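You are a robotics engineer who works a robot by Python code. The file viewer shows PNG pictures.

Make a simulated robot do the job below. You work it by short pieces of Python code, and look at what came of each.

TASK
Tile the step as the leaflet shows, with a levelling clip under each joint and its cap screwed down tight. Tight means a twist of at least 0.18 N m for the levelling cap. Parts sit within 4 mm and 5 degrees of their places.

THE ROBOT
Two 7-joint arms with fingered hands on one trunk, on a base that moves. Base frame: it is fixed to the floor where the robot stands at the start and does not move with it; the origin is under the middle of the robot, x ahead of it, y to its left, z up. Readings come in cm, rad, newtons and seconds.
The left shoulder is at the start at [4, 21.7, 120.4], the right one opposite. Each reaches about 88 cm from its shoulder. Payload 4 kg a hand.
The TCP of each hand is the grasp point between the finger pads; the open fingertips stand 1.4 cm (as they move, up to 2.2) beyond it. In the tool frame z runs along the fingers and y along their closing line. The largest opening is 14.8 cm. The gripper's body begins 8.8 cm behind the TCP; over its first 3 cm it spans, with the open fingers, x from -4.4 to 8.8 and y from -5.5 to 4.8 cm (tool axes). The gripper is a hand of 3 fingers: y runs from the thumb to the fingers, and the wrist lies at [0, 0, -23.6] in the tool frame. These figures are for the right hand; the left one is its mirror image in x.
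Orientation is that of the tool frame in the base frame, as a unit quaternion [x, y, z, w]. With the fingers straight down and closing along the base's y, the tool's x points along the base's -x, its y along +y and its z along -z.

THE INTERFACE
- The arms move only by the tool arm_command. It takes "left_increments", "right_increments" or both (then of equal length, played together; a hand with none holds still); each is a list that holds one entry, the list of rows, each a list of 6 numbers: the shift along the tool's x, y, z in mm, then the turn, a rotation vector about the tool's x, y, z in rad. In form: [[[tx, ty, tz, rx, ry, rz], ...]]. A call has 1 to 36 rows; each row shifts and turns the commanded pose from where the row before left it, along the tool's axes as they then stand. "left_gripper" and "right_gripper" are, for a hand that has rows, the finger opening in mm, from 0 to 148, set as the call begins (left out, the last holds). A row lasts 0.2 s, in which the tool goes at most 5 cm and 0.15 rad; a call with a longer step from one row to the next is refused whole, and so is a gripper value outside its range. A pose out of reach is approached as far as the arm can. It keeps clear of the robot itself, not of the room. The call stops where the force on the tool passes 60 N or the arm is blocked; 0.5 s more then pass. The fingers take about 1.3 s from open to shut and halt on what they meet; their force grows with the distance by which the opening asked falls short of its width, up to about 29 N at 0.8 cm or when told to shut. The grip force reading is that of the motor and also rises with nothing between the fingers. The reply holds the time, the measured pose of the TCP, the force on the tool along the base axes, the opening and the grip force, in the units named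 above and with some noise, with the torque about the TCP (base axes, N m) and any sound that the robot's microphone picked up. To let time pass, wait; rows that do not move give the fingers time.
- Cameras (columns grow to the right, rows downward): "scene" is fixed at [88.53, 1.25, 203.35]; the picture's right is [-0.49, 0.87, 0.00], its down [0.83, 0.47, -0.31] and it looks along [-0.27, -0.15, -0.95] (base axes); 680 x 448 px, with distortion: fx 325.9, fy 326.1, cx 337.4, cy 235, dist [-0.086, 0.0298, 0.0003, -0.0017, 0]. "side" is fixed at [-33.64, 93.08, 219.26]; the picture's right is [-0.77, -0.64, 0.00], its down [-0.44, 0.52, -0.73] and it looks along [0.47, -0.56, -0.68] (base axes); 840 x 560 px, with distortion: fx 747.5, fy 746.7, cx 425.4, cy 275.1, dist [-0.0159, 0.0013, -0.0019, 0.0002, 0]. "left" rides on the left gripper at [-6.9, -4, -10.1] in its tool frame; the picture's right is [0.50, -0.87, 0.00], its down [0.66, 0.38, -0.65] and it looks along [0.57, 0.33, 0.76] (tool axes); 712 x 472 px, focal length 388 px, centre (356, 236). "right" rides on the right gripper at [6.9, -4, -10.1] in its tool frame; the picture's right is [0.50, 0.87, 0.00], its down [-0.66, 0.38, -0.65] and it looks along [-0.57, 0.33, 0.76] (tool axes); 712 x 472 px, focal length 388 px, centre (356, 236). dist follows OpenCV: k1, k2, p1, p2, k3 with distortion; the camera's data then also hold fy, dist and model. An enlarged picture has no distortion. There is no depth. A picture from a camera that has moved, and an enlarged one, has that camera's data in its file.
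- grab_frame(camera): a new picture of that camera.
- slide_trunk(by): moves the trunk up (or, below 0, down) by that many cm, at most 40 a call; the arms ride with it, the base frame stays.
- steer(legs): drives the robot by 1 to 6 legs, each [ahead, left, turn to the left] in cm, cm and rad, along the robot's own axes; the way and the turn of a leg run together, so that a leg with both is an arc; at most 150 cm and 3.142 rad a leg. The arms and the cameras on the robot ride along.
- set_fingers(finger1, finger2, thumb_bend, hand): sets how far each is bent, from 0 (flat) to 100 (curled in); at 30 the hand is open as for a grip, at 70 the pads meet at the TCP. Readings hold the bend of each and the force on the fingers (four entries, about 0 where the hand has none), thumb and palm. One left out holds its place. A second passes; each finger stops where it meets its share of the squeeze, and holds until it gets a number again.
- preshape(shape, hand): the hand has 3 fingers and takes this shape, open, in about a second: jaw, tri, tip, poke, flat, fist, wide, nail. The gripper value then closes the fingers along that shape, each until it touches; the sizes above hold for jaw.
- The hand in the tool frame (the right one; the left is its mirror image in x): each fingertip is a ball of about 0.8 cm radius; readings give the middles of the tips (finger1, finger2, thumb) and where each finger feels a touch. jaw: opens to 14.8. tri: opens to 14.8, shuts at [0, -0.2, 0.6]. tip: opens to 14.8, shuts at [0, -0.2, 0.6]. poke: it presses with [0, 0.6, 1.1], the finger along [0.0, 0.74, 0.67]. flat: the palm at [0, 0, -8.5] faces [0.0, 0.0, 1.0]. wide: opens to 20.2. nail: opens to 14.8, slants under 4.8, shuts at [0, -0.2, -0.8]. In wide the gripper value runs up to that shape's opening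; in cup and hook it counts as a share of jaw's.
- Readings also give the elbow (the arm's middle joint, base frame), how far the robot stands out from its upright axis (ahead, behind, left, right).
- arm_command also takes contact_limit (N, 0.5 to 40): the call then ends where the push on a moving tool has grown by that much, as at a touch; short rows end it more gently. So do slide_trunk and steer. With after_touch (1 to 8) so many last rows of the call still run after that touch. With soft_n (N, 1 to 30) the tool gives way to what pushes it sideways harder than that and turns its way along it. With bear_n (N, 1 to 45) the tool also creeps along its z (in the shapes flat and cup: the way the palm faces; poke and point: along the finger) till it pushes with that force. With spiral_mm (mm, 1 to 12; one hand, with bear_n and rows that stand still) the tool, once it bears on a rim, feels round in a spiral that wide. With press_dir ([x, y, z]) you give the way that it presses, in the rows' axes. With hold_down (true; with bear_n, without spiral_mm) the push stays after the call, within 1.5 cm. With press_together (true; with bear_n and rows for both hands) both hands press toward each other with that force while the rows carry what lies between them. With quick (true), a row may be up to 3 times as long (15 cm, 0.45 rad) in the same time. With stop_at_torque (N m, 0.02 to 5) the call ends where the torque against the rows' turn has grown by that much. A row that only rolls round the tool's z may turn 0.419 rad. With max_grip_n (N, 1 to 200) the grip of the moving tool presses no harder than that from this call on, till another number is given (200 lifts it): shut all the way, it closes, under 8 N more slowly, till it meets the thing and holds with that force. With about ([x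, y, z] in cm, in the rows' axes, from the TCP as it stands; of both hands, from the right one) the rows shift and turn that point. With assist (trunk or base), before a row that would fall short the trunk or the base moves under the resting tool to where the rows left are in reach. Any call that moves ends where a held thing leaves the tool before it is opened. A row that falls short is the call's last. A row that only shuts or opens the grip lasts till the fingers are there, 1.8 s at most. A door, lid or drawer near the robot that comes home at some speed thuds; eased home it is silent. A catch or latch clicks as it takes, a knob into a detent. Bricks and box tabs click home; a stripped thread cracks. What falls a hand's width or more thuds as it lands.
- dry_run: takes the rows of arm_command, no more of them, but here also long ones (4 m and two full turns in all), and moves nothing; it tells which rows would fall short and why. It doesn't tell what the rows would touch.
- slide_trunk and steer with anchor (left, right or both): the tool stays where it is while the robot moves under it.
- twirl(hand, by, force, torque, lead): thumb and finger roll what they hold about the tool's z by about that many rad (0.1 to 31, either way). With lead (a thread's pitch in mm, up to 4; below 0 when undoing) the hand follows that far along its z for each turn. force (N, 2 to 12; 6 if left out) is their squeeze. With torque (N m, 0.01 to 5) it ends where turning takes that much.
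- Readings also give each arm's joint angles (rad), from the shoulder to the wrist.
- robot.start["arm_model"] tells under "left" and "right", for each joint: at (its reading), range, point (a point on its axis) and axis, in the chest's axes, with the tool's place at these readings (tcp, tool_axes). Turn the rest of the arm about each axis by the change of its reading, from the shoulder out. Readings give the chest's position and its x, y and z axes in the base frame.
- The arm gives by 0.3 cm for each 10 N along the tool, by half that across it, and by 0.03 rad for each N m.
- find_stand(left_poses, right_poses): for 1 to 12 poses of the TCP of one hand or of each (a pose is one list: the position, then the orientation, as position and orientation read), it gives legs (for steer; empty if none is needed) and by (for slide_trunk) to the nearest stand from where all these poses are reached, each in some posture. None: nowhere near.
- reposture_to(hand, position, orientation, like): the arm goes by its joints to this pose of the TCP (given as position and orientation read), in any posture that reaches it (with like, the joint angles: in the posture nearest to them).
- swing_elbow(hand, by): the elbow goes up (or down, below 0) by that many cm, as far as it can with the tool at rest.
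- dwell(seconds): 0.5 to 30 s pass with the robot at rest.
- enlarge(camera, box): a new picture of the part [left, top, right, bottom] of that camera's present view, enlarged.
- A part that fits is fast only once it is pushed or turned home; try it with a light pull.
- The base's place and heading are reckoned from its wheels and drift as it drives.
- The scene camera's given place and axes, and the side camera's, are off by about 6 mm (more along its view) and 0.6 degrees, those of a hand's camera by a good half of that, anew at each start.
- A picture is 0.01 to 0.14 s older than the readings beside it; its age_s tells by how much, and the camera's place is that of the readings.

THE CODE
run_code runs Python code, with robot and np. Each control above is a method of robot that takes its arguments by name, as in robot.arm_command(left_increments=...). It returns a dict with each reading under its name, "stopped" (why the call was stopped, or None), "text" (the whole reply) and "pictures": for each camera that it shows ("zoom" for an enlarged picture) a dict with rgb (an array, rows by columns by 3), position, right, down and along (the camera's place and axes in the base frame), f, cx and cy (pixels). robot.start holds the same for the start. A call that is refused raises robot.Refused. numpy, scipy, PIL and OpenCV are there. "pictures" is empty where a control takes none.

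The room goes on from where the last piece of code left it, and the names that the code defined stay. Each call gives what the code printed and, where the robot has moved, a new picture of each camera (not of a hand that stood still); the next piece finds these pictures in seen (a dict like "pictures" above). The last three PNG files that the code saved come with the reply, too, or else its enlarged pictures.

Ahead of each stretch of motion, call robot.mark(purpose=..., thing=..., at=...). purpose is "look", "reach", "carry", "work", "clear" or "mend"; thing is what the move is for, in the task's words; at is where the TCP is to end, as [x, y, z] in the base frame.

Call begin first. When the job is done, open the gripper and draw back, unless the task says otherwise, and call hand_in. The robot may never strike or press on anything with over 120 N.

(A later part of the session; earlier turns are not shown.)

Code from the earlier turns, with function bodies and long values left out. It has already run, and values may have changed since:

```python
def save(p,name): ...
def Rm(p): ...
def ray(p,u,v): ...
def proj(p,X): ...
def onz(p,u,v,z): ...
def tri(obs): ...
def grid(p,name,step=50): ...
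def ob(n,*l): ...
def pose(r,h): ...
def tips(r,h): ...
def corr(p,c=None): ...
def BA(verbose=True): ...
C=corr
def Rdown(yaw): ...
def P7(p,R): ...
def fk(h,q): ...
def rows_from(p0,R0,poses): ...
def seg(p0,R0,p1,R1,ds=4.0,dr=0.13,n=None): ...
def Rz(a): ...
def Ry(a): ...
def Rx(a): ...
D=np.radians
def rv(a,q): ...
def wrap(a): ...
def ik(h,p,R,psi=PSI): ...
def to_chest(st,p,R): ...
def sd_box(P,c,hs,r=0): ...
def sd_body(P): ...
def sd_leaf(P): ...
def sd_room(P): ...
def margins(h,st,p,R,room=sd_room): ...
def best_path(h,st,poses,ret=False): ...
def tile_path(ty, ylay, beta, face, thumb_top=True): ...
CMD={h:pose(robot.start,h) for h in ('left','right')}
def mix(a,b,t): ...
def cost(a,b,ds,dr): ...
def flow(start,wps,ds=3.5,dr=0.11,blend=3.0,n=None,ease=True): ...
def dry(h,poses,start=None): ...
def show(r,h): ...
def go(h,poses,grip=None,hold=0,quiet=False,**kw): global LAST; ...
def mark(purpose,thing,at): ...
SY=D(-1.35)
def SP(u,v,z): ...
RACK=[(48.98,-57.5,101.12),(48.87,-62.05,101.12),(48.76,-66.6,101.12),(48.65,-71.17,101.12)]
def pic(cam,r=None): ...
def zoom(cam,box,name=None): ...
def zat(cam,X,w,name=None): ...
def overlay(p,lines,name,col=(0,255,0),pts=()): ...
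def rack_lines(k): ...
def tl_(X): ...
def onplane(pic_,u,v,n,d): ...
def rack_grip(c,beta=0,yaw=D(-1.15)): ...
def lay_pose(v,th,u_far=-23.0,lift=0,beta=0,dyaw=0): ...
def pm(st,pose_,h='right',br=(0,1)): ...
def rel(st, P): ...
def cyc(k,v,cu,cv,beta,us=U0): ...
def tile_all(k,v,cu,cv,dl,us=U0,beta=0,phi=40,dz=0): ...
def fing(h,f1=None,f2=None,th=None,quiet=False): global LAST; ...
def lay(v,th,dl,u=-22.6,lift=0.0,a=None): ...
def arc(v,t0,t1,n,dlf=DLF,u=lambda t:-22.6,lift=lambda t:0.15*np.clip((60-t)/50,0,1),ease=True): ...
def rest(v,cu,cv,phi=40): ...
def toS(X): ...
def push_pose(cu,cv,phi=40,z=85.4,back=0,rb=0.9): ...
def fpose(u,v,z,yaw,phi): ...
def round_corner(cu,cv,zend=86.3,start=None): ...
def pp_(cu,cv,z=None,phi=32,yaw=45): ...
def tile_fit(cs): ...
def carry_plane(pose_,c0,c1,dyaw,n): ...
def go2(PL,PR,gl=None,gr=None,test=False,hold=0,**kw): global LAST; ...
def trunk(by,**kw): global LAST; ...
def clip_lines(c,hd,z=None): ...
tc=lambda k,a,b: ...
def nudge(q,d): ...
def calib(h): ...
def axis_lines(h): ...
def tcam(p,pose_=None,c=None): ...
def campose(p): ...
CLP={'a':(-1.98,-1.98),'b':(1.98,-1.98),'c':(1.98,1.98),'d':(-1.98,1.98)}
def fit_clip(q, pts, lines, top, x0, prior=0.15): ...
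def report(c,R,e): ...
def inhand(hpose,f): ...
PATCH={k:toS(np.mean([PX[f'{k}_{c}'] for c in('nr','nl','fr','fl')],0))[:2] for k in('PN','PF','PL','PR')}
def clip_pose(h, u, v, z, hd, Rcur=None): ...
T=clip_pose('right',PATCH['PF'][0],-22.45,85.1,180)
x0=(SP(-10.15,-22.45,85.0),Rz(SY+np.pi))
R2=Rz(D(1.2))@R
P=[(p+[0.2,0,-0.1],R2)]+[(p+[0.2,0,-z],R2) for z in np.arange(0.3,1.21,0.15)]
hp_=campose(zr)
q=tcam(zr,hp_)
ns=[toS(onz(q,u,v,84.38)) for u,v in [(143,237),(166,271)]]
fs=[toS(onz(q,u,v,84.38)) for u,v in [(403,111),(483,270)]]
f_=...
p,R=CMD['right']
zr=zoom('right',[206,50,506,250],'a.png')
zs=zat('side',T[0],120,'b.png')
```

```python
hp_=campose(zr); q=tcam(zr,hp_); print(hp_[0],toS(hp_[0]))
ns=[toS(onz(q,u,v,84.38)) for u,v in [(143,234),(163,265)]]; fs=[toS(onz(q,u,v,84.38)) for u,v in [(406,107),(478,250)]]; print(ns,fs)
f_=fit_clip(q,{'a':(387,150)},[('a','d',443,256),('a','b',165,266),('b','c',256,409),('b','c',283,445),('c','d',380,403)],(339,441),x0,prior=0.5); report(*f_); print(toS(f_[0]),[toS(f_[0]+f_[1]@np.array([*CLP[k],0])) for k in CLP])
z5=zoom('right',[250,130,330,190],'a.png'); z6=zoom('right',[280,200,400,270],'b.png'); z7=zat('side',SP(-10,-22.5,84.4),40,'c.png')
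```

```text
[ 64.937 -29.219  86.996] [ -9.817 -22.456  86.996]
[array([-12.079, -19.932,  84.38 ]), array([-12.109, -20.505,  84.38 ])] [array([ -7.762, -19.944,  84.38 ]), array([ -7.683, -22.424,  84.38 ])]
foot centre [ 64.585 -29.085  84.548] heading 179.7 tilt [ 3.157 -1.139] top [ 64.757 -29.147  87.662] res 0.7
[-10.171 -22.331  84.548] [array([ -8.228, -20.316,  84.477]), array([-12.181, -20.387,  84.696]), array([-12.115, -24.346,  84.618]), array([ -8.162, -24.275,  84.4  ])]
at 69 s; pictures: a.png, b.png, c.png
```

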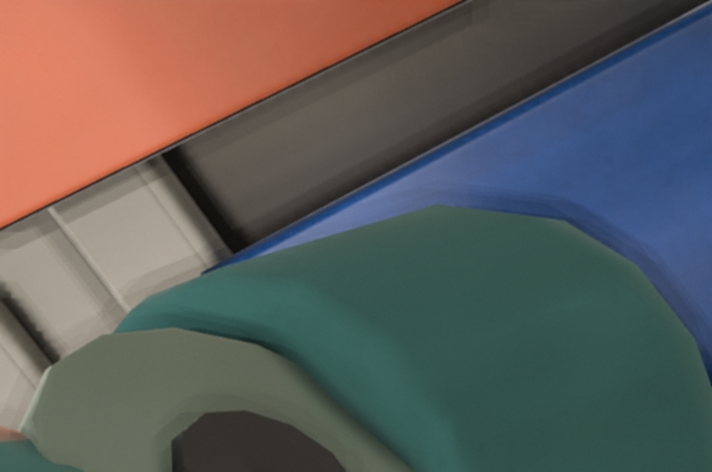

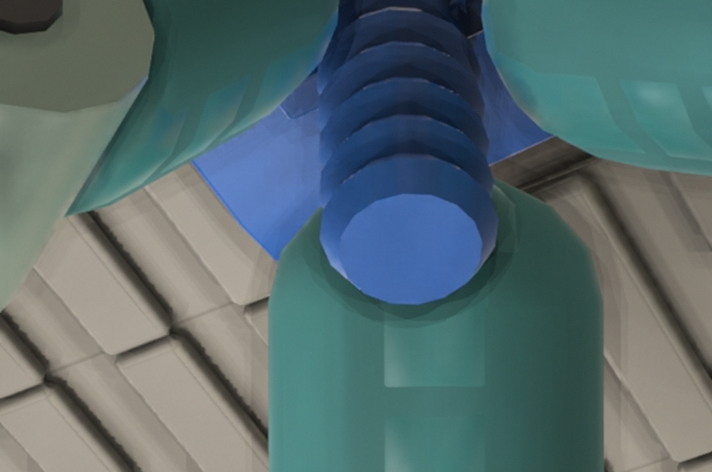

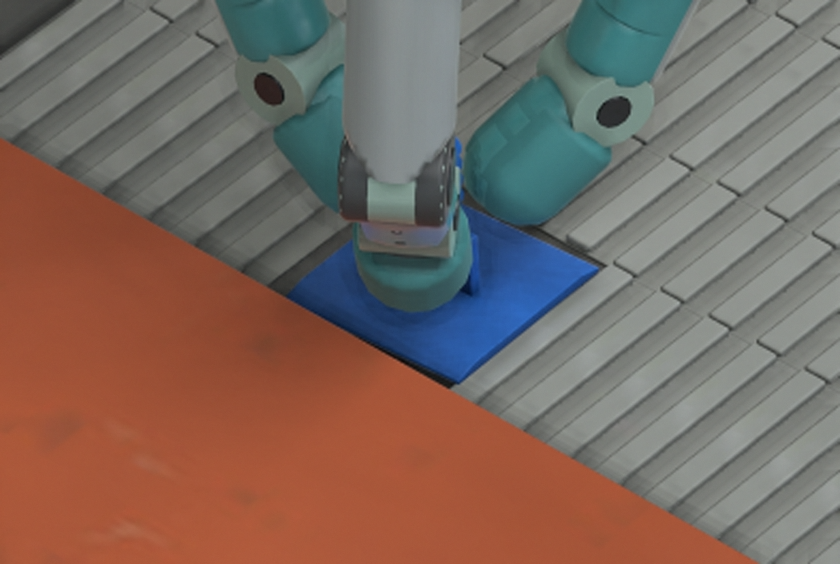

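```python
r=go('right',[],grip=0,hold=1,max_grip_n=5)
p,R=CMD['right']
r=go('right',[(p+[0,0,-0.15],R),(p+[0,0,-0.25],R)],hold=2)
zr=zoom('right',[206,50,506,250],'a.png'); z7=zat('side',SP(-10,-22.5,84.4),40,'c.png')
```

```text
right t 70.6 stop: None 
 pos [ 65.   -29.27  87.1 ] err [ 0.06 -0.03  0.06] rot err deg [0. 0. 0.] 
 F [-0.4, 0.1, 0.6] M [0.0, 0.01, -0.04] gap 0.56 grip 3.6 ff [3.1, 4.3, 0.0, 0.0, 3.9, 0.0] 
 tips [[0.88, 0.51, 0.59], [-1.01, 0.63, 0.56], [0.01, -1.1, 0.64]] q [1.531, 0.49, -1.66, 0.848, -2.07, 1.756, -2.325] elbow [37.84, -36.08, 113.56] chest [0.23, 0.02, 115.02]
  left_mean force : [-0.24, -0.01, -0.04]
  left_touch : [[-0.33, 0.34, 0.61], [0.5, 0.24, 0.57], [0.05, -0.5, 0.61]]
  right_mean force : [-0.01, -0.09, 0.45]
  right_touch : [[0.21, 0.2, 0.79], [-0.61, 0.22, 0.45], [-0.18, -0.49, 0.64]]
  right joints allow a turn about the tool's z of : [5.585, -0.698]
right t 71.6 stop: None 
 pos [ 65.01 -29.26  87.04] err [ 0.07 -0.02  0.25] rot err deg [-0.013 -0.362 -0.   ] 
 F [-0.6, -0.8, 2.6] M [0.0, -0.02, -0.02] gap 0.45 grip 5.2 ff [5.0, 5.5, 0.0, 0.0, 5.2, 0.0] 
 tips [[0.76, 0.48, 0.46], [-1.01, 0.63, 0.56], [0.01, -1.0, 0.62]] q [1.529, 0.489, -1.66, 0.846, -2.07, 1.752, -2.323] elbow [37.84, -36.08, 113.56] chest [0.19, 0.03, 115.02]
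  left_mean force : [-0.14, 0.45, -0.23]
  left_touch : [[-0.27, 0.24, 0.68], [0.53, 0.24, 0.6], [0.06, -0.53, 0.63]]
  right_mean force : [-0.37, -0.8, 3.13]
  right_touch : [[0.4, 0.25, 0.85], [-0.55, 0.13, 0.59], [-0.19, -0.48, 0.55]]
  right joints allow a turn about the tool's z of : [5.585, -0.698]
at 72 s; pictures: scene, right, side, a.png, c.png
```

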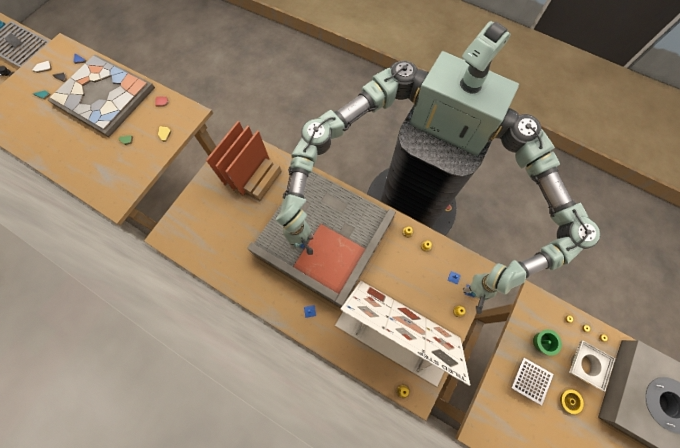

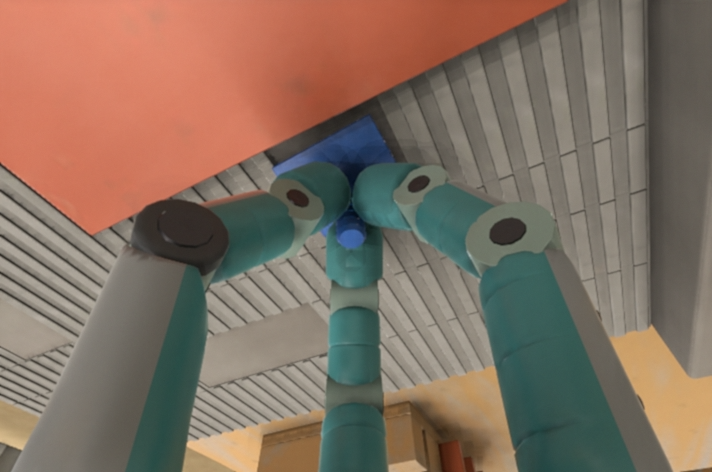

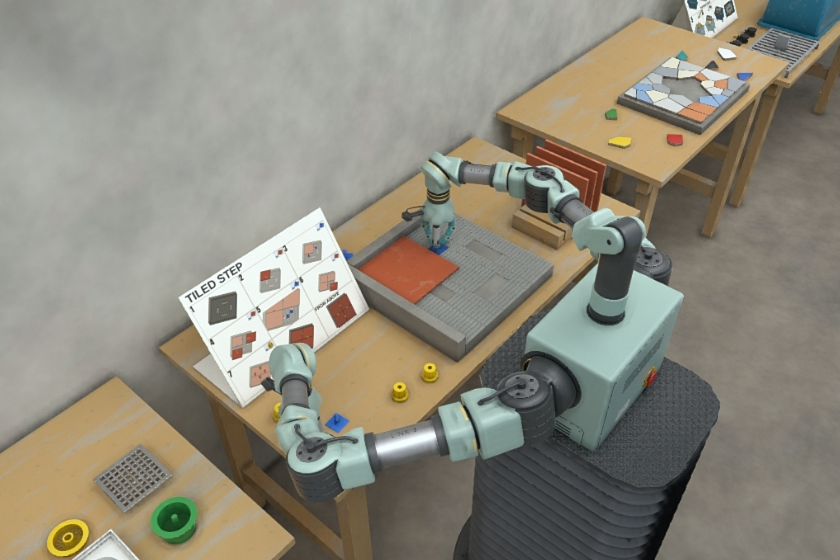

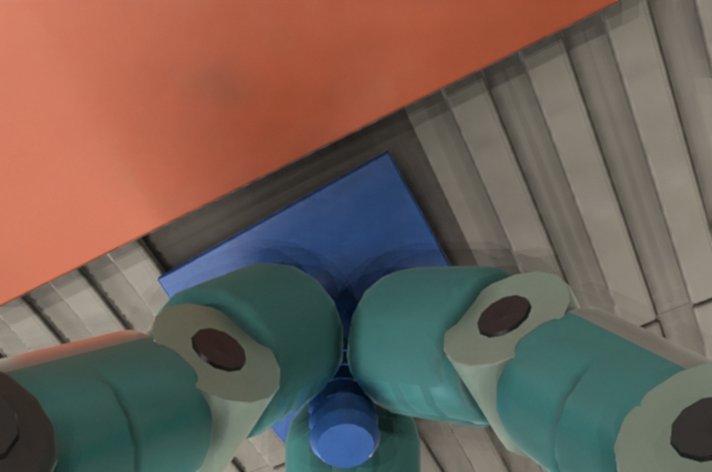

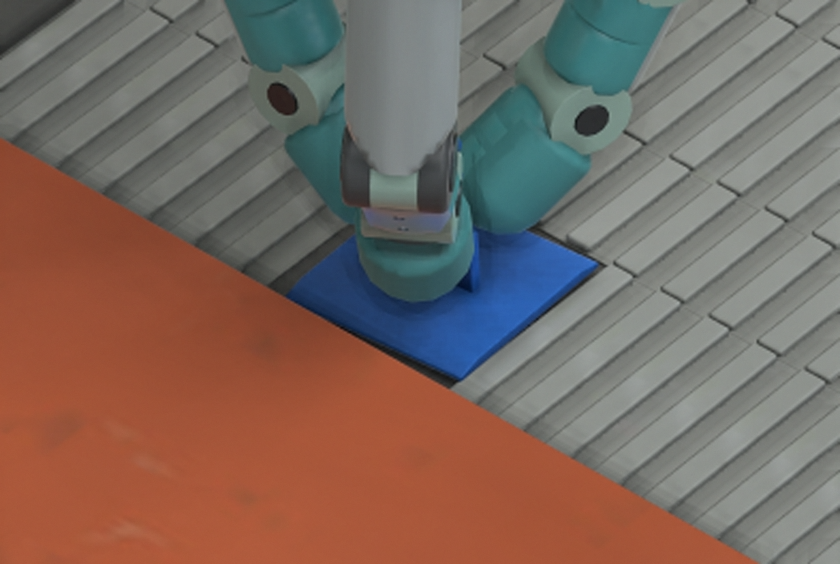

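```python
p,R=CMD['right']
r=go('right',[(p+[0.15,0,0],R),(p+[0.3,0,-0.03],R)],hold=2)
zr=zoom('right',[206,50,506,250],'a.png'); z7=zat('side',SP(-10,-22.5,84.4),40,'c.png')
```

```text
right t 72.5 stop: None 
 pos [ 65.16 -29.3   86.86] err [-0.08 -0.06  0.1 ] rot err deg [ 0.064 -0.22   0.   ] 
 F [0.6, -0.4, 2.9] M [0.0, -0.02, -0.01] gap 0.53 grip 4.7 ff [4.7, 5.5, 0.0, 0.1, 5.4, 0.0] 
 tips [[0.7, 0.34, 0.53], [-1.01, 0.63, 0.56], [0.01, -1.0, 0.62]] q [1.527, 0.476, -1.66, 0.817, -2.065, 1.752, -2.34] elbow [37.69, -35.93, 113.4] chest [0.18, 0.04, 115.02]
  left_mean force : [0.24, 0.24, -0.09]
  left_touch : [[-0.42, 0.36, 0.61], [0.47, 0.24, 0.62], [0.08, -0.46, 0.61]]
  right_mean force : [-1.43, -0.09, 3.33]
  right_touch : [[0.53, 0.34, 1.17], [-0.55, 0.17, 0.54], [-0.21, -0.5, 0.57]]
  right joints allow a turn about the tool's z of : [5.585, -0.698]
at 73 s; pictures: scene, side, a.png, c.png
```

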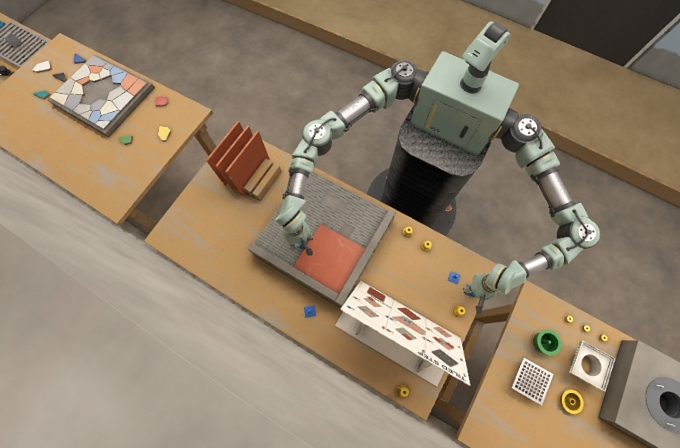

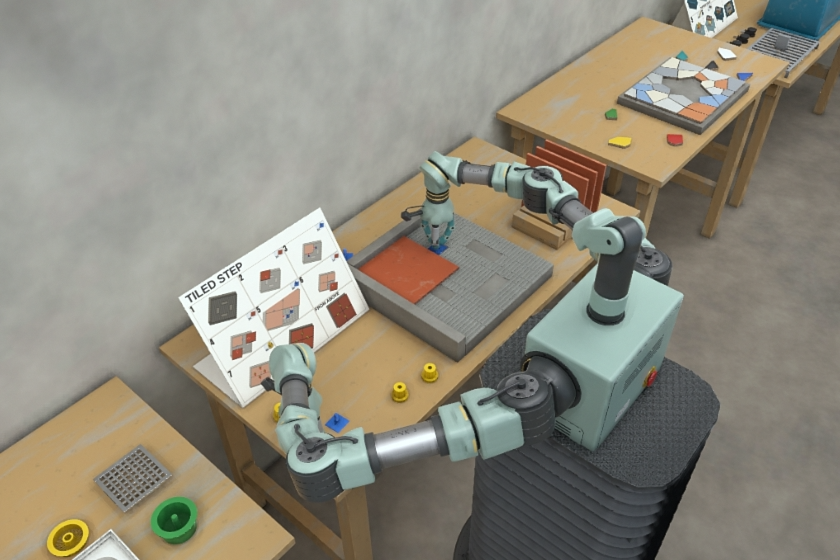

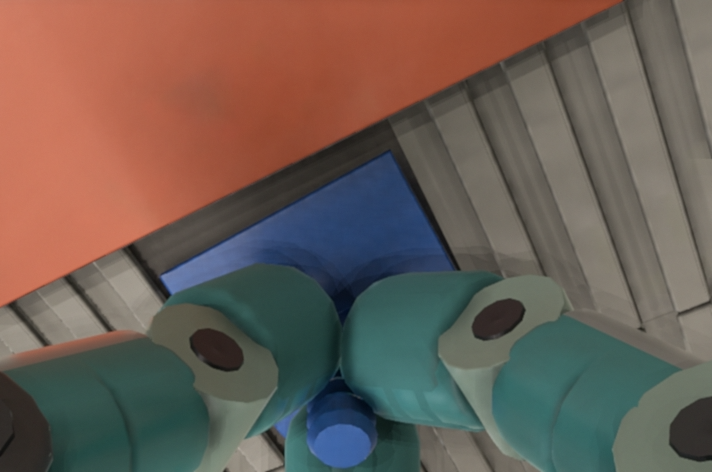

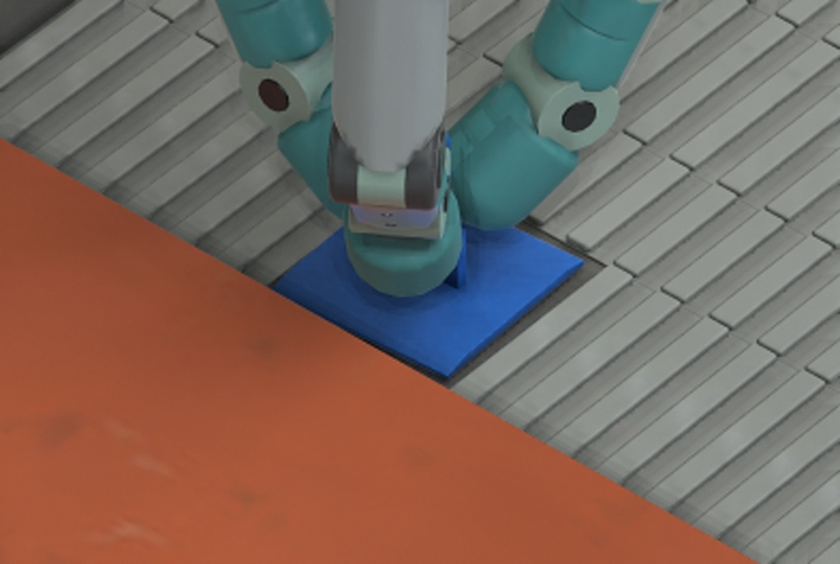

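```python
p,R=CMD['right']; ev=Rz(SY)@np.array([0,1.,0]); eu=Rz(SY)@np.array([1.,0,0])
mark('work','levelling clip',p+2.8*ev)
p1=p+[-0.12,0,0.3]
r=go('right',[(p+[-0.05,0,0.2],R),(p1,R)]+[(p1+ev*s,R) for s in (0.3,0.65,1.0,1.3)],grip=12)
zr=zoom('right',[206,50,506,250],'a.png'); z7=zat('side',SP(-10,-22,84.4),40,'c.png')
```

```text
right t 74.2 stop: None 
 pos [ 65.2  -28.05  87.03] err [ 0.049 -0.11  -0.03 ] rot err deg [ 0.142 -0.078  0.   ] 
 F [-0.5, -0.9, 0.1] M [-0.03, 0.04, 0.01] gap 1.06 grip 0.1 ff [0.0, 0.0, 0.1, 0.0, 0.0, 0.0] 
 tips [[1.07, 0.71, 0.62], [-1.19, 0.72, 0.59], [-0.05, -1.43, 0.58]] q [1.532, 0.468, -1.662, 0.845, -2.07, 1.756, -2.306] elbow [37.9, -35.32, 113.44] chest [0.23, 0.03, 115.02]
  left_touch : [[-0.31, 0.27, 0.54], [0.55, 0.25, 0.51], [0.1, -0.49, 0.69]]
  right joints allow a turn about the tool's z of : [5.585, -0.698]
at 74 s; pictures: scene, right, side, a.png, c.png
```

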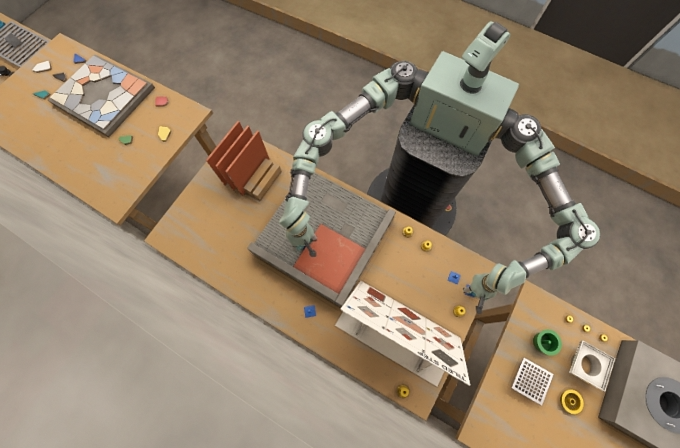

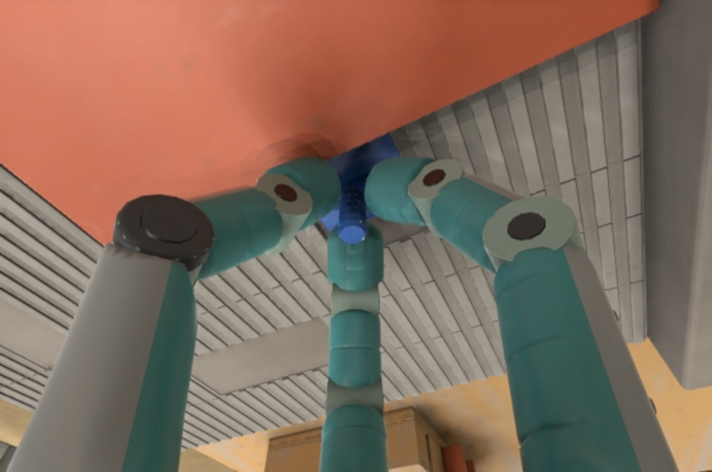

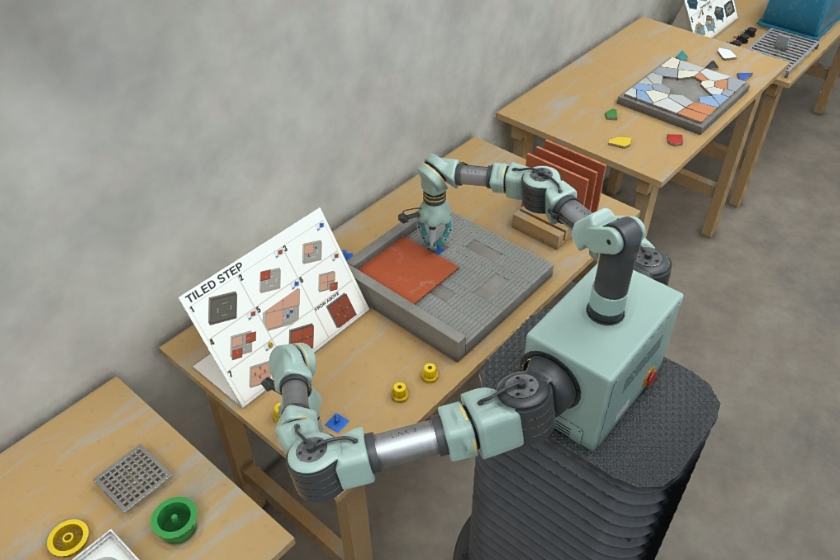

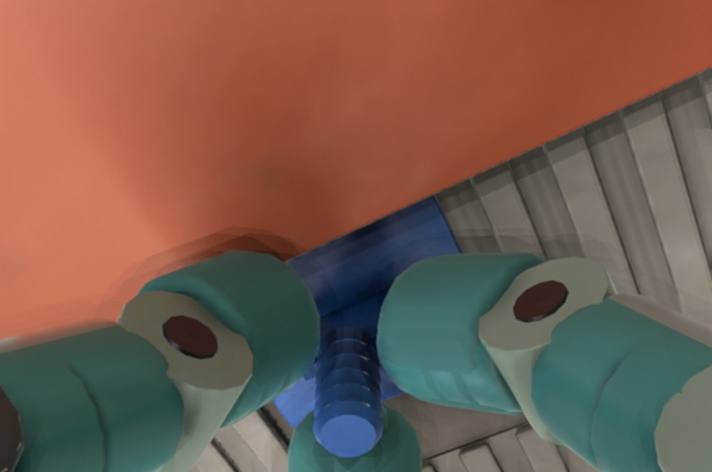

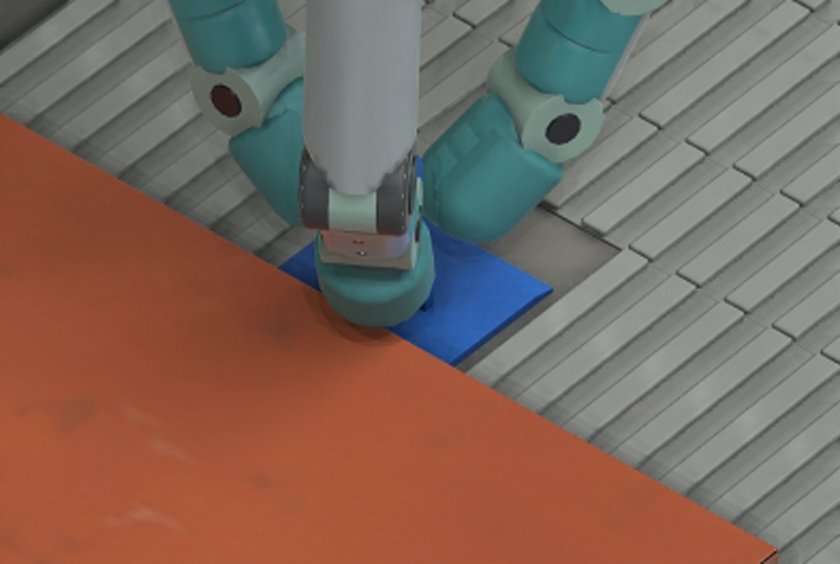

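```python
hp_=campose(zr); q=tcam(zr,hp_); print(toS(hp_[0]),'stem top',toS(onz(q,347,436,87.33)),'tile edge',toS(onz(q,436,195,85.17)))
p,R=CMD['right']
r=go('right',[(p+ev*s-eu*min(s,0.25),R) for s in np.arange(0.2,1.81,0.2)],contact_limit=1.8)
zr=zoom('right',[206,50,506,250],'a.png'); z7=zat('side',SP(-10,-21,84.4),40,'c.png')
```

```text
[ -9.744 -21.221  86.963] stem top [ -9.909 -21.347  87.33 ] tile edge [ -7.723 -19.687  85.17 ]
right t 76.6 stop: None 
 pos [ 64.95 -26.14  87.07] err [ 0.007 -0.005  0.01 ] rot err deg [ 0.142 -0.078 -0.11 ] 
 F [0.1, -0.3, 0.6] M [0.0, -0.01, -0.03] gap 1.18 grip 0.1 ff [0.1, 0.6, 0.0, 0.0, 0.0, 0.0] 
 tips [[1.23, 0.66, 0.58], [-1.3, 0.63, 0.58], [-0.05, -1.43, 0.58]] q [1.532, 0.452, -1.662, 0.878, -2.073, 1.756, -2.257] elbow [37.97, -34.81, 113.51] chest [0.23, 0.02, 115.02]
  left_touch : [[-0.35, 0.33, 0.56], [0.44, 0.18, 0.58], [0.15, -0.46, 0.62]]
  right_touch : [None, [-0.62, 0.59, 0.59], None]
  right joints allow a turn about the tool's z of : [5.411, -0.698]
at 77 s; pictures: scene, right, side, a.png, c.png
```

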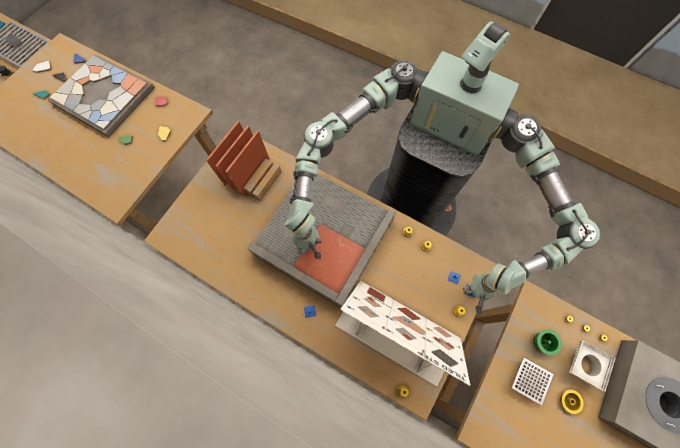

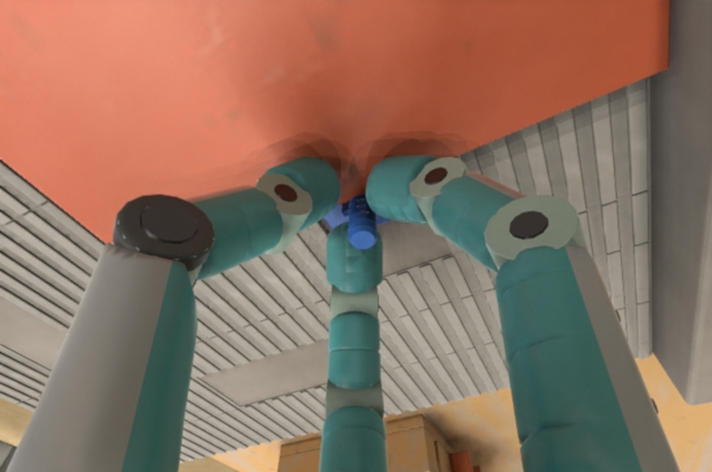

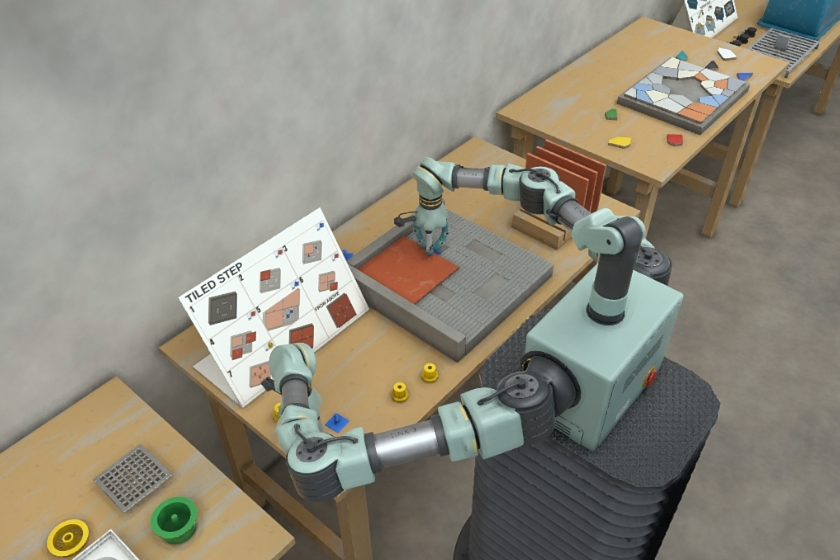

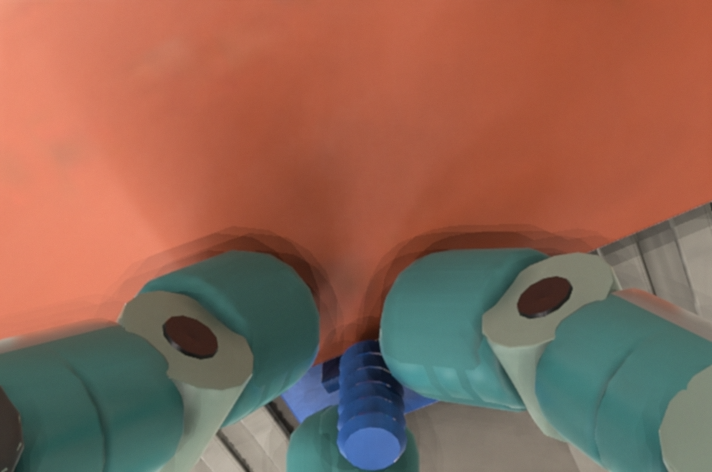

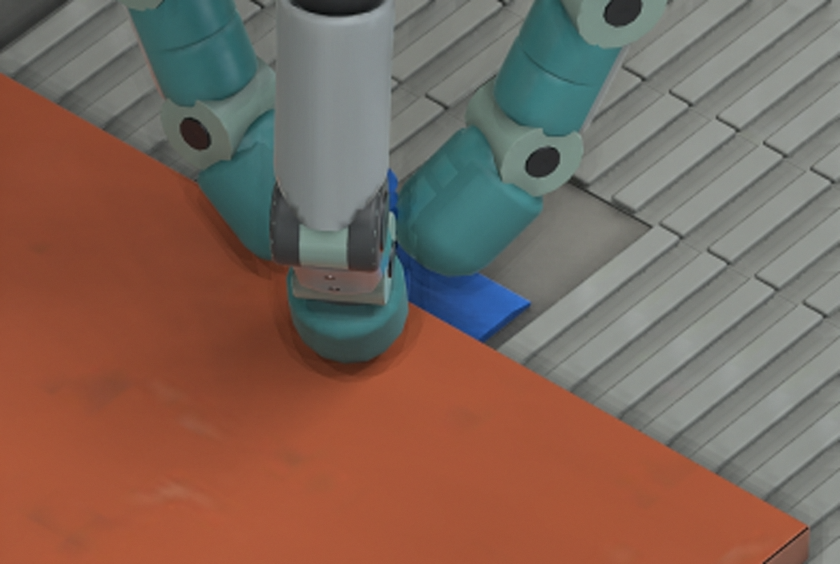

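```python
p,R=CMD['right']
mark('clear','levelling clip',p+[0,0,4])
r=go('right',[(p-0.3*ev+[0,0,0.3],R),(p-0.4*ev+[0,0,1.8],R),(p-0.8*ev+[0,0,4.0],R)],grip=44,quiet=True)
DEP=1.7; YOFF=-1.0
g2=rack_grip(RACK[1]); pre2=(g2[0]+[0,-0.4,4.4],g2[1])
T=clip_pose('left',-22.65,PATCH['PL'][1],85.0,90); p,R=CMD['left']
PL_=flow(CMD['left'],[(p+[0,-1.5,9.3],R,5),(T[0]+[0,2.0,4.3],T[1],3),T],ds=3.6,dr=0.12)
p,R=CMD['right']
PR_=flow(CMD['right'],[(np.array([56,-42,105.]),mix((p,R),pre2,0.5)[1],8),pre2],n=len(PL_)-3)
print(len(PL_),go2(PL_,PR_,test=True)); print(np.array([w[0] for w in PR_]))
zs=zat('side',SP(-10,-20,85),50,'b.png')
```

```text
19 ['every row is in reach', 'left fingertips at the last pose, as now bent (base frame): [[52.8, -15.4, 86.7], [51.3, -16.2, 86.7], [52.8, -17.1, 86.8]]']
[[ 64.292 -28.002  92.048]
 [ 63.142 -29.943  93.844]
 [ 61.993 -31.884  95.639]
 [ 60.843 -33.825  97.435]
 [ 59.693 -35.765  99.231]
 [ 58.539 -37.751 100.973]
 [ 57.372 -39.937 102.439]
 [ 56.209 -42.324 103.556]
 [ 55.08  -44.879 104.25 ]
 [ 54.001 -47.531 104.564]
 [ 52.992 -50.23  104.501]
 [ 52.003 -52.934 104.337]
 [ 51.015 -55.637 104.173]
 [ 50.027 -58.341 104.009]
 [ 49.285 -60.369 103.886]
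 [ 48.89  -61.45  103.82 ]]
at 78 s; pictures: scene, right, side, b.png
```

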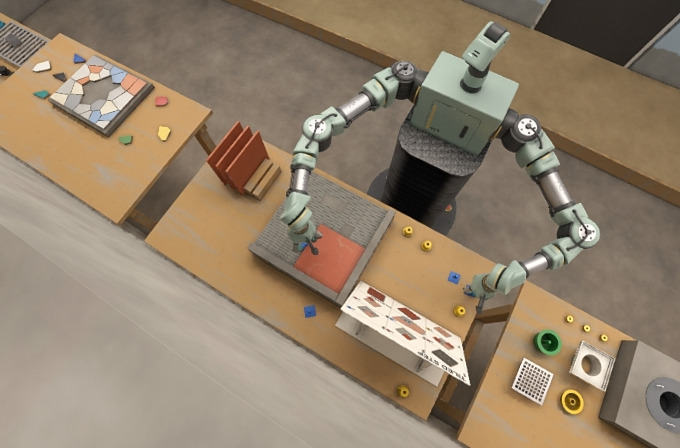

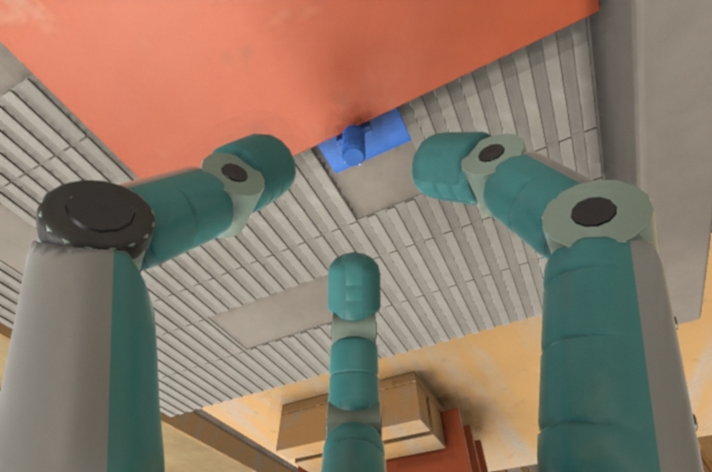

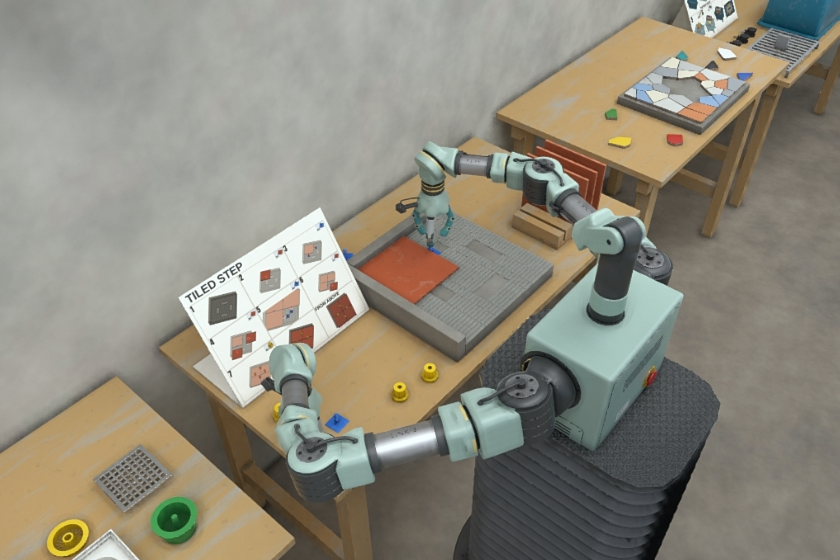

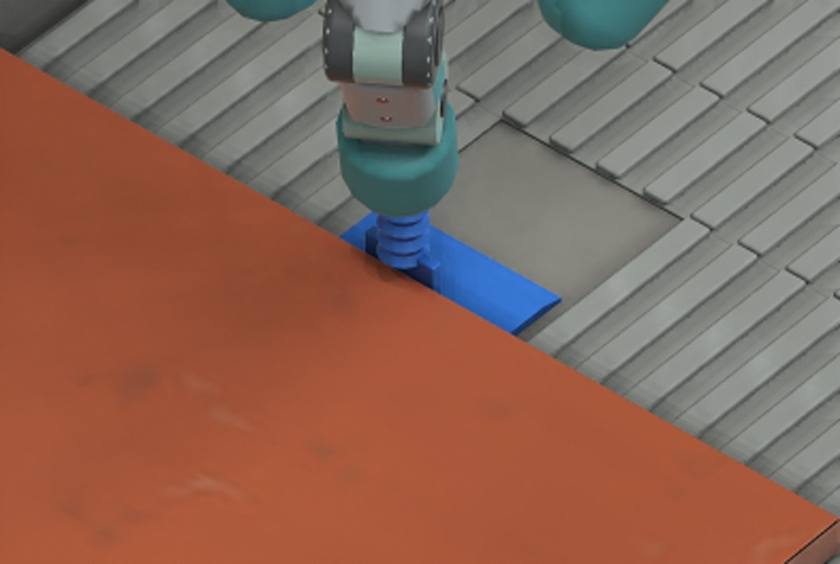

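```python
zA=zoom('right',[290,80,440,180]); 
mark('carry','levelling clip',T[0]+[2.6,0,-0.8])
r=go2(PL_,PR_)
zl=zoom('left',[206,50,506,250],'a.png'); zs=zat('side',T[0],100,'b.png'); zc=zat('scene',T[0],60,'c.png')
```

```text
left t 83.0 stop: None 
 pos [ 52.39 -16.25  87.35] err [ 0.02   0.007 -0.156] rot err deg [ 0.084  0.139 -0.143] 
 F [-0.2, -0.3, 0.2] M [0.01, -0.02, 0.02] gap 0.55 grip 7.7 ff [7.2, 8.0, 0.0, 0.0, 6.5, 0.0] 
 tips [[-0.9, 0.5, 0.66], [0.87, 0.47, 0.61], [-0.01, -0.98, 0.59]] q [1.499, -0.302, -1.557, 0.84, -2.246, 1.881, -0.546] elbow [37.78, 7.88, 111.61] chest [0.23, -0.08, 114.2]
  left_touch : [[-0.42, 0.35, 0.58], [0.47, 0.12, 0.59], [0.04, -0.52, 0.57]]
  left joints allow a turn about the tool's z of : [2.443, -3.665]
  right joints allow a turn about the tool's z of : [5.76, -0.524]
right t 83.0 stop: None 
 pos [ 48.66 -61.59 103.62] err [-0.23 -0.14 -0.2 ] rot err deg [ 0.344 -0.003  0.119] 
 F [0.4, -0.4, 0.5] M [0.02, 0.01, -0.01] gap 4.33 grip 0.1 ff [0.0, 0.0, 0.1, 0.0, 0.1, 0.0] 
 tips [[2.5, 1.52, 0.65], [-2.59, 1.53, 0.66], [0.07, -2.98, 0.49]] q [2.039, 1.063, -1.951, 0.859, -2.168, 2.157, -2.536] elbow [22.59, -52.12, 122.29] chest [0.23, -0.08, 114.2]
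  left_touch : [[-0.42, 0.35, 0.58], [0.47, 0.12, 0.59], [0.04, -0.52, 0.57]]
  left joints allow a turn about the tool's z of : [2.443, -3.665]
  right joints allow a turn about the tool's z of : [5.76, -0.524]
at 83 s; pictures: scene, right, left, side, a.png, b.png, c.png
```

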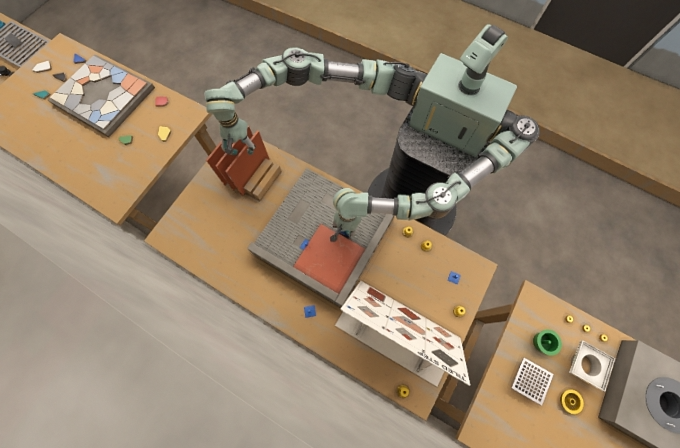

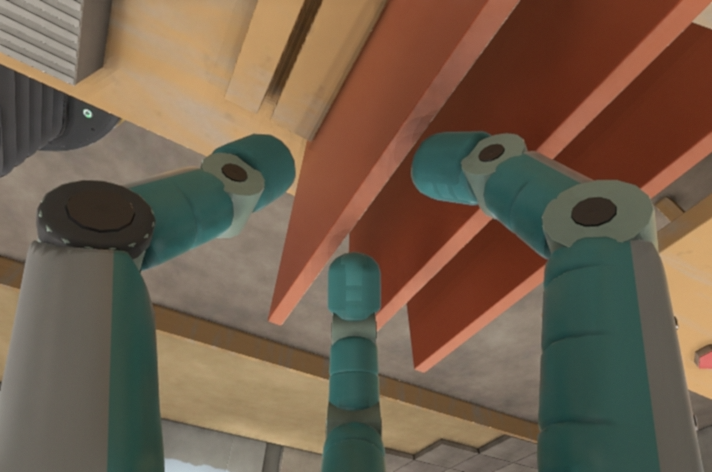

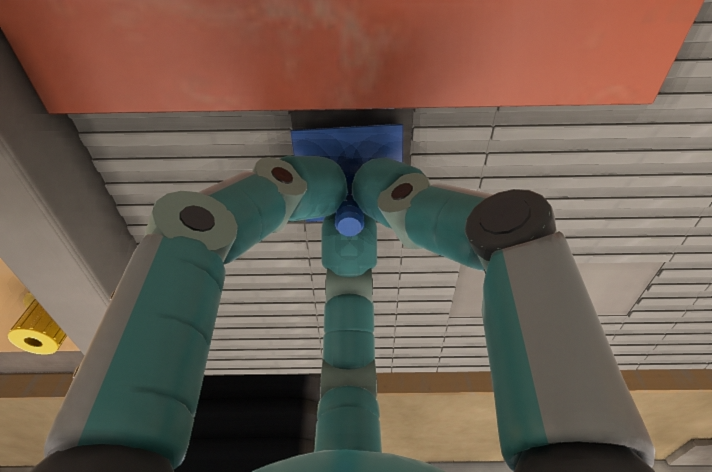

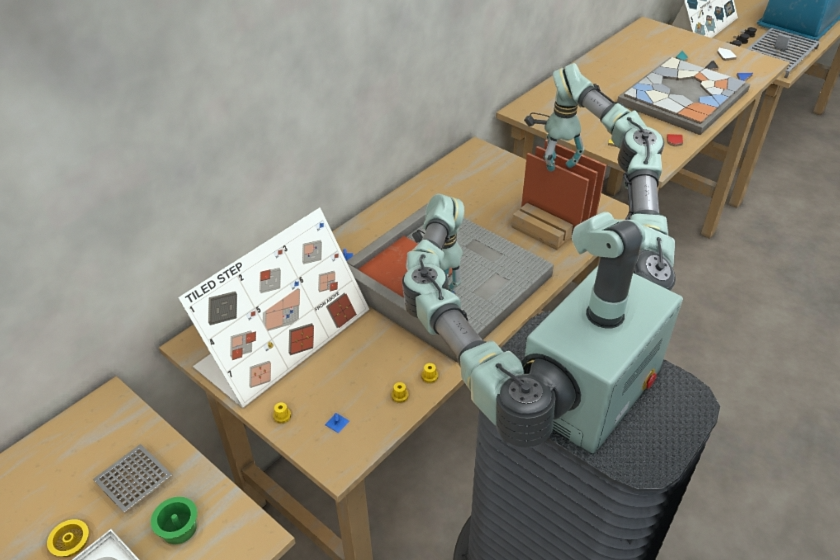

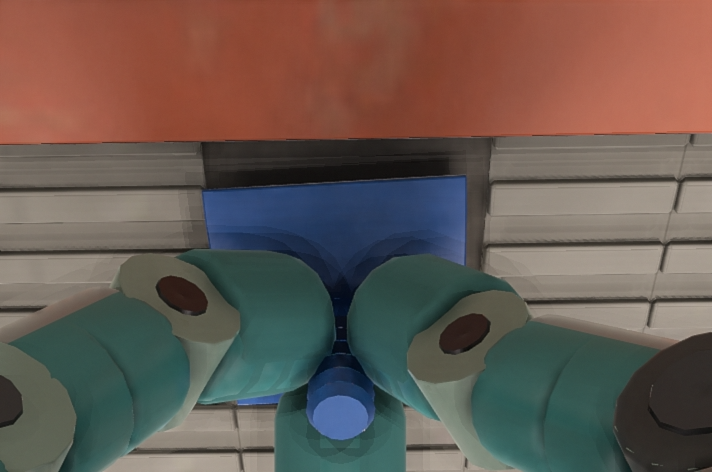

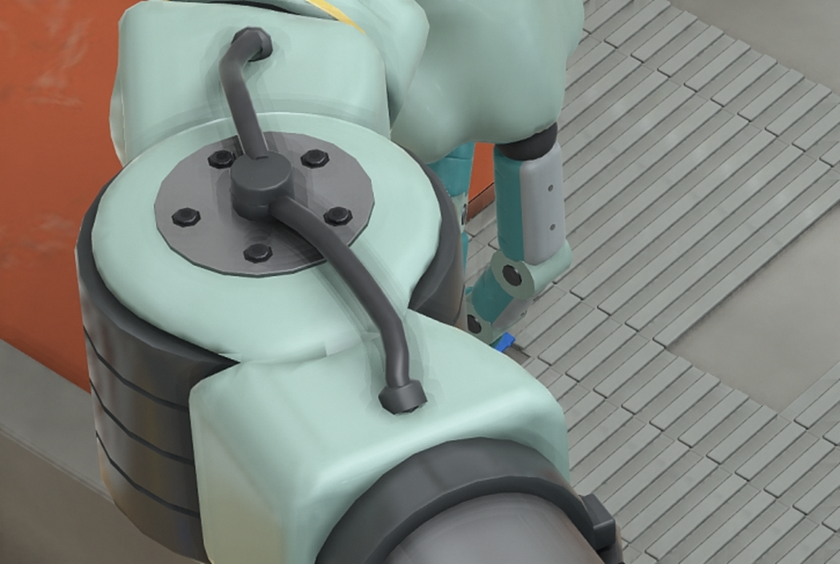

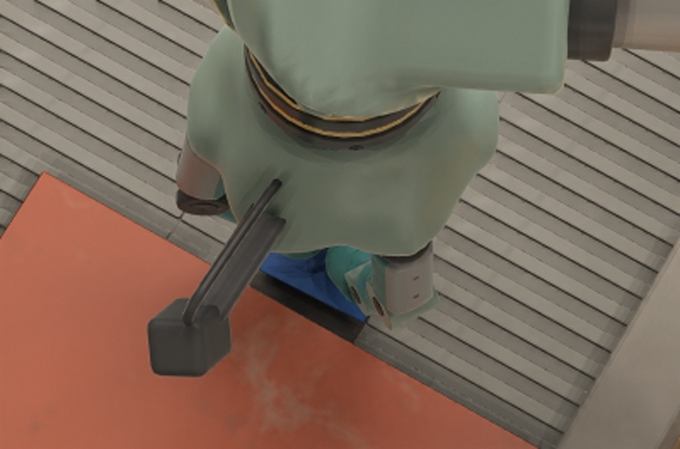

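```python
hp_=campose(zl); q=tcam(zl,hp_); print(toS(hp_[0]))
print('left side',[toS(onz(q,u,v,84.38)) for u,v in [(202,143),(204,190),(236,400)]],'right side',[toS(onz(q,u,v,84.38)) for u,v in [(492,139),(483,250)]])
print('tile edge',[toS(onz(q,u,v,85.17)) for u,v in [(0,144),(711,133)]], 'patch end',toS(onz(q,255,406,84.38)))
x0=(SP(-22.65,-9.96,84.85),Rz(SY+np.pi/2))
f_=fit_clip(q,{'a':(466,175),'b':(204,190)},[('a','d',465,262),('b','c',210,248),('c','d',260,404)],(340,416),x0,prior=0.5); report(*f_); print(toS(f_[0]),[toS(f_[0]+f_[1]@np.array([*CLP[k],0])) for k in CLP])
pl=pic('left'); qf=tcam(pl,hp_); print('tile corners',toS(onz(qf,50,113,85.17)),toS(onz(qf,653,102,85.17)))
print('scene: foot corner b',toS(onz(C(zc),369,322,84.85)),'patch side',toS(onz(C(zc),355,343,84.38)),toS(onz(C(zc),250,286,84.38)))
```

```text
[-22.761 -10.02   87.251]
left side [array([-20.288,  -8.09 ,  84.38 ]), array([-21.036,  -8.028,  84.38 ]), array([-25.172,  -8.109,  84.38 ])] right side [array([-20.286, -12.395,  84.38 ]), array([-22.136, -12.404,  84.38 ])]
tile edge [array([-19.928,  -5.406,  85.17 ]), array([-19.906, -15.308,  85.17 ])] patch end [-25.318  -8.446  84.38 ]
foot centre [ 52.304 -16.587  84.822] heading 91.2 tilt [ 2.381 -0.14 ] top [ 52.434 -16.594  87.939] res 2.8
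[-22.744 -10.125  84.822] [array([-20.68 , -12.016,  84.733]), array([-20.855,  -8.06 ,  84.746]), array([-24.807,  -8.235,  84.91 ]), array([-24.633, -12.191,  84.897])]
tile corners [-19.926  -0.255  85.17 ] [-19.827 -20.038  85.17 ]
scene: foot corner b [-21.016  -7.616  84.85 ] patch side [-20.266  -7.714  84.38 ] [-20.206 -11.807  84.38 ]
at 83 s; pictures: none, as the robot has not moved
```

```python
p,R=CMD['left']; R2=Rz(D(-2.4))@R; p1=p-0.13*ev+0.12*eu
r=go('left',[(p1+[0,0,-0.1],R2)]+[(p1+[0,0,-z],R2) for z in np.arange(0.3,1.0,0.13)],contact_limit=2)
zl=zoom('left',[206,50,506,250],'a.png')
```

```text
left t 85.0 stop: stopped in row 7 (left hand): the force on the tool changed by as much as was asked; the commanded pose now lies on the row's line, as far along as the tool got 
 pos [ 52.48 -16.37  86.74] err [-0.006  0.02   0.184] rot err deg [ 0.198  0.162 -0.328] 
 F [-0.9, 0.3, 0.2] M [-0.01, -0.04, 0.01] gap 0.54 grip 7.9 ff [7.7, 8.5, 0.1, 0.0, 7.3, 0.1] 
 tips [[-0.9, 0.5, 0.66], [0.87, 0.47, 0.61], [-0.01, -0.98, 0.59]] q [1.494, -0.314, -1.569, 0.813, -2.238, 1.869, -0.599] elbow [37.63, 7.4, 111.71] chest [0.22, -0.08, 114.2]
  left_touch : [[-0.35, 0.42, 0.67], [0.4, 0.24, 0.6], [0.03, -0.49, 0.64]]
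  left joints allow a turn about the tool's z of : [2.443, -3.84]
  stopped in row 7 (left hand) : the force on the tool changed by as much as was asked; the commanded pose now lies on the row's line, as far along as the tool got
at 85 s; pictures: scene, left, side, a.png
```

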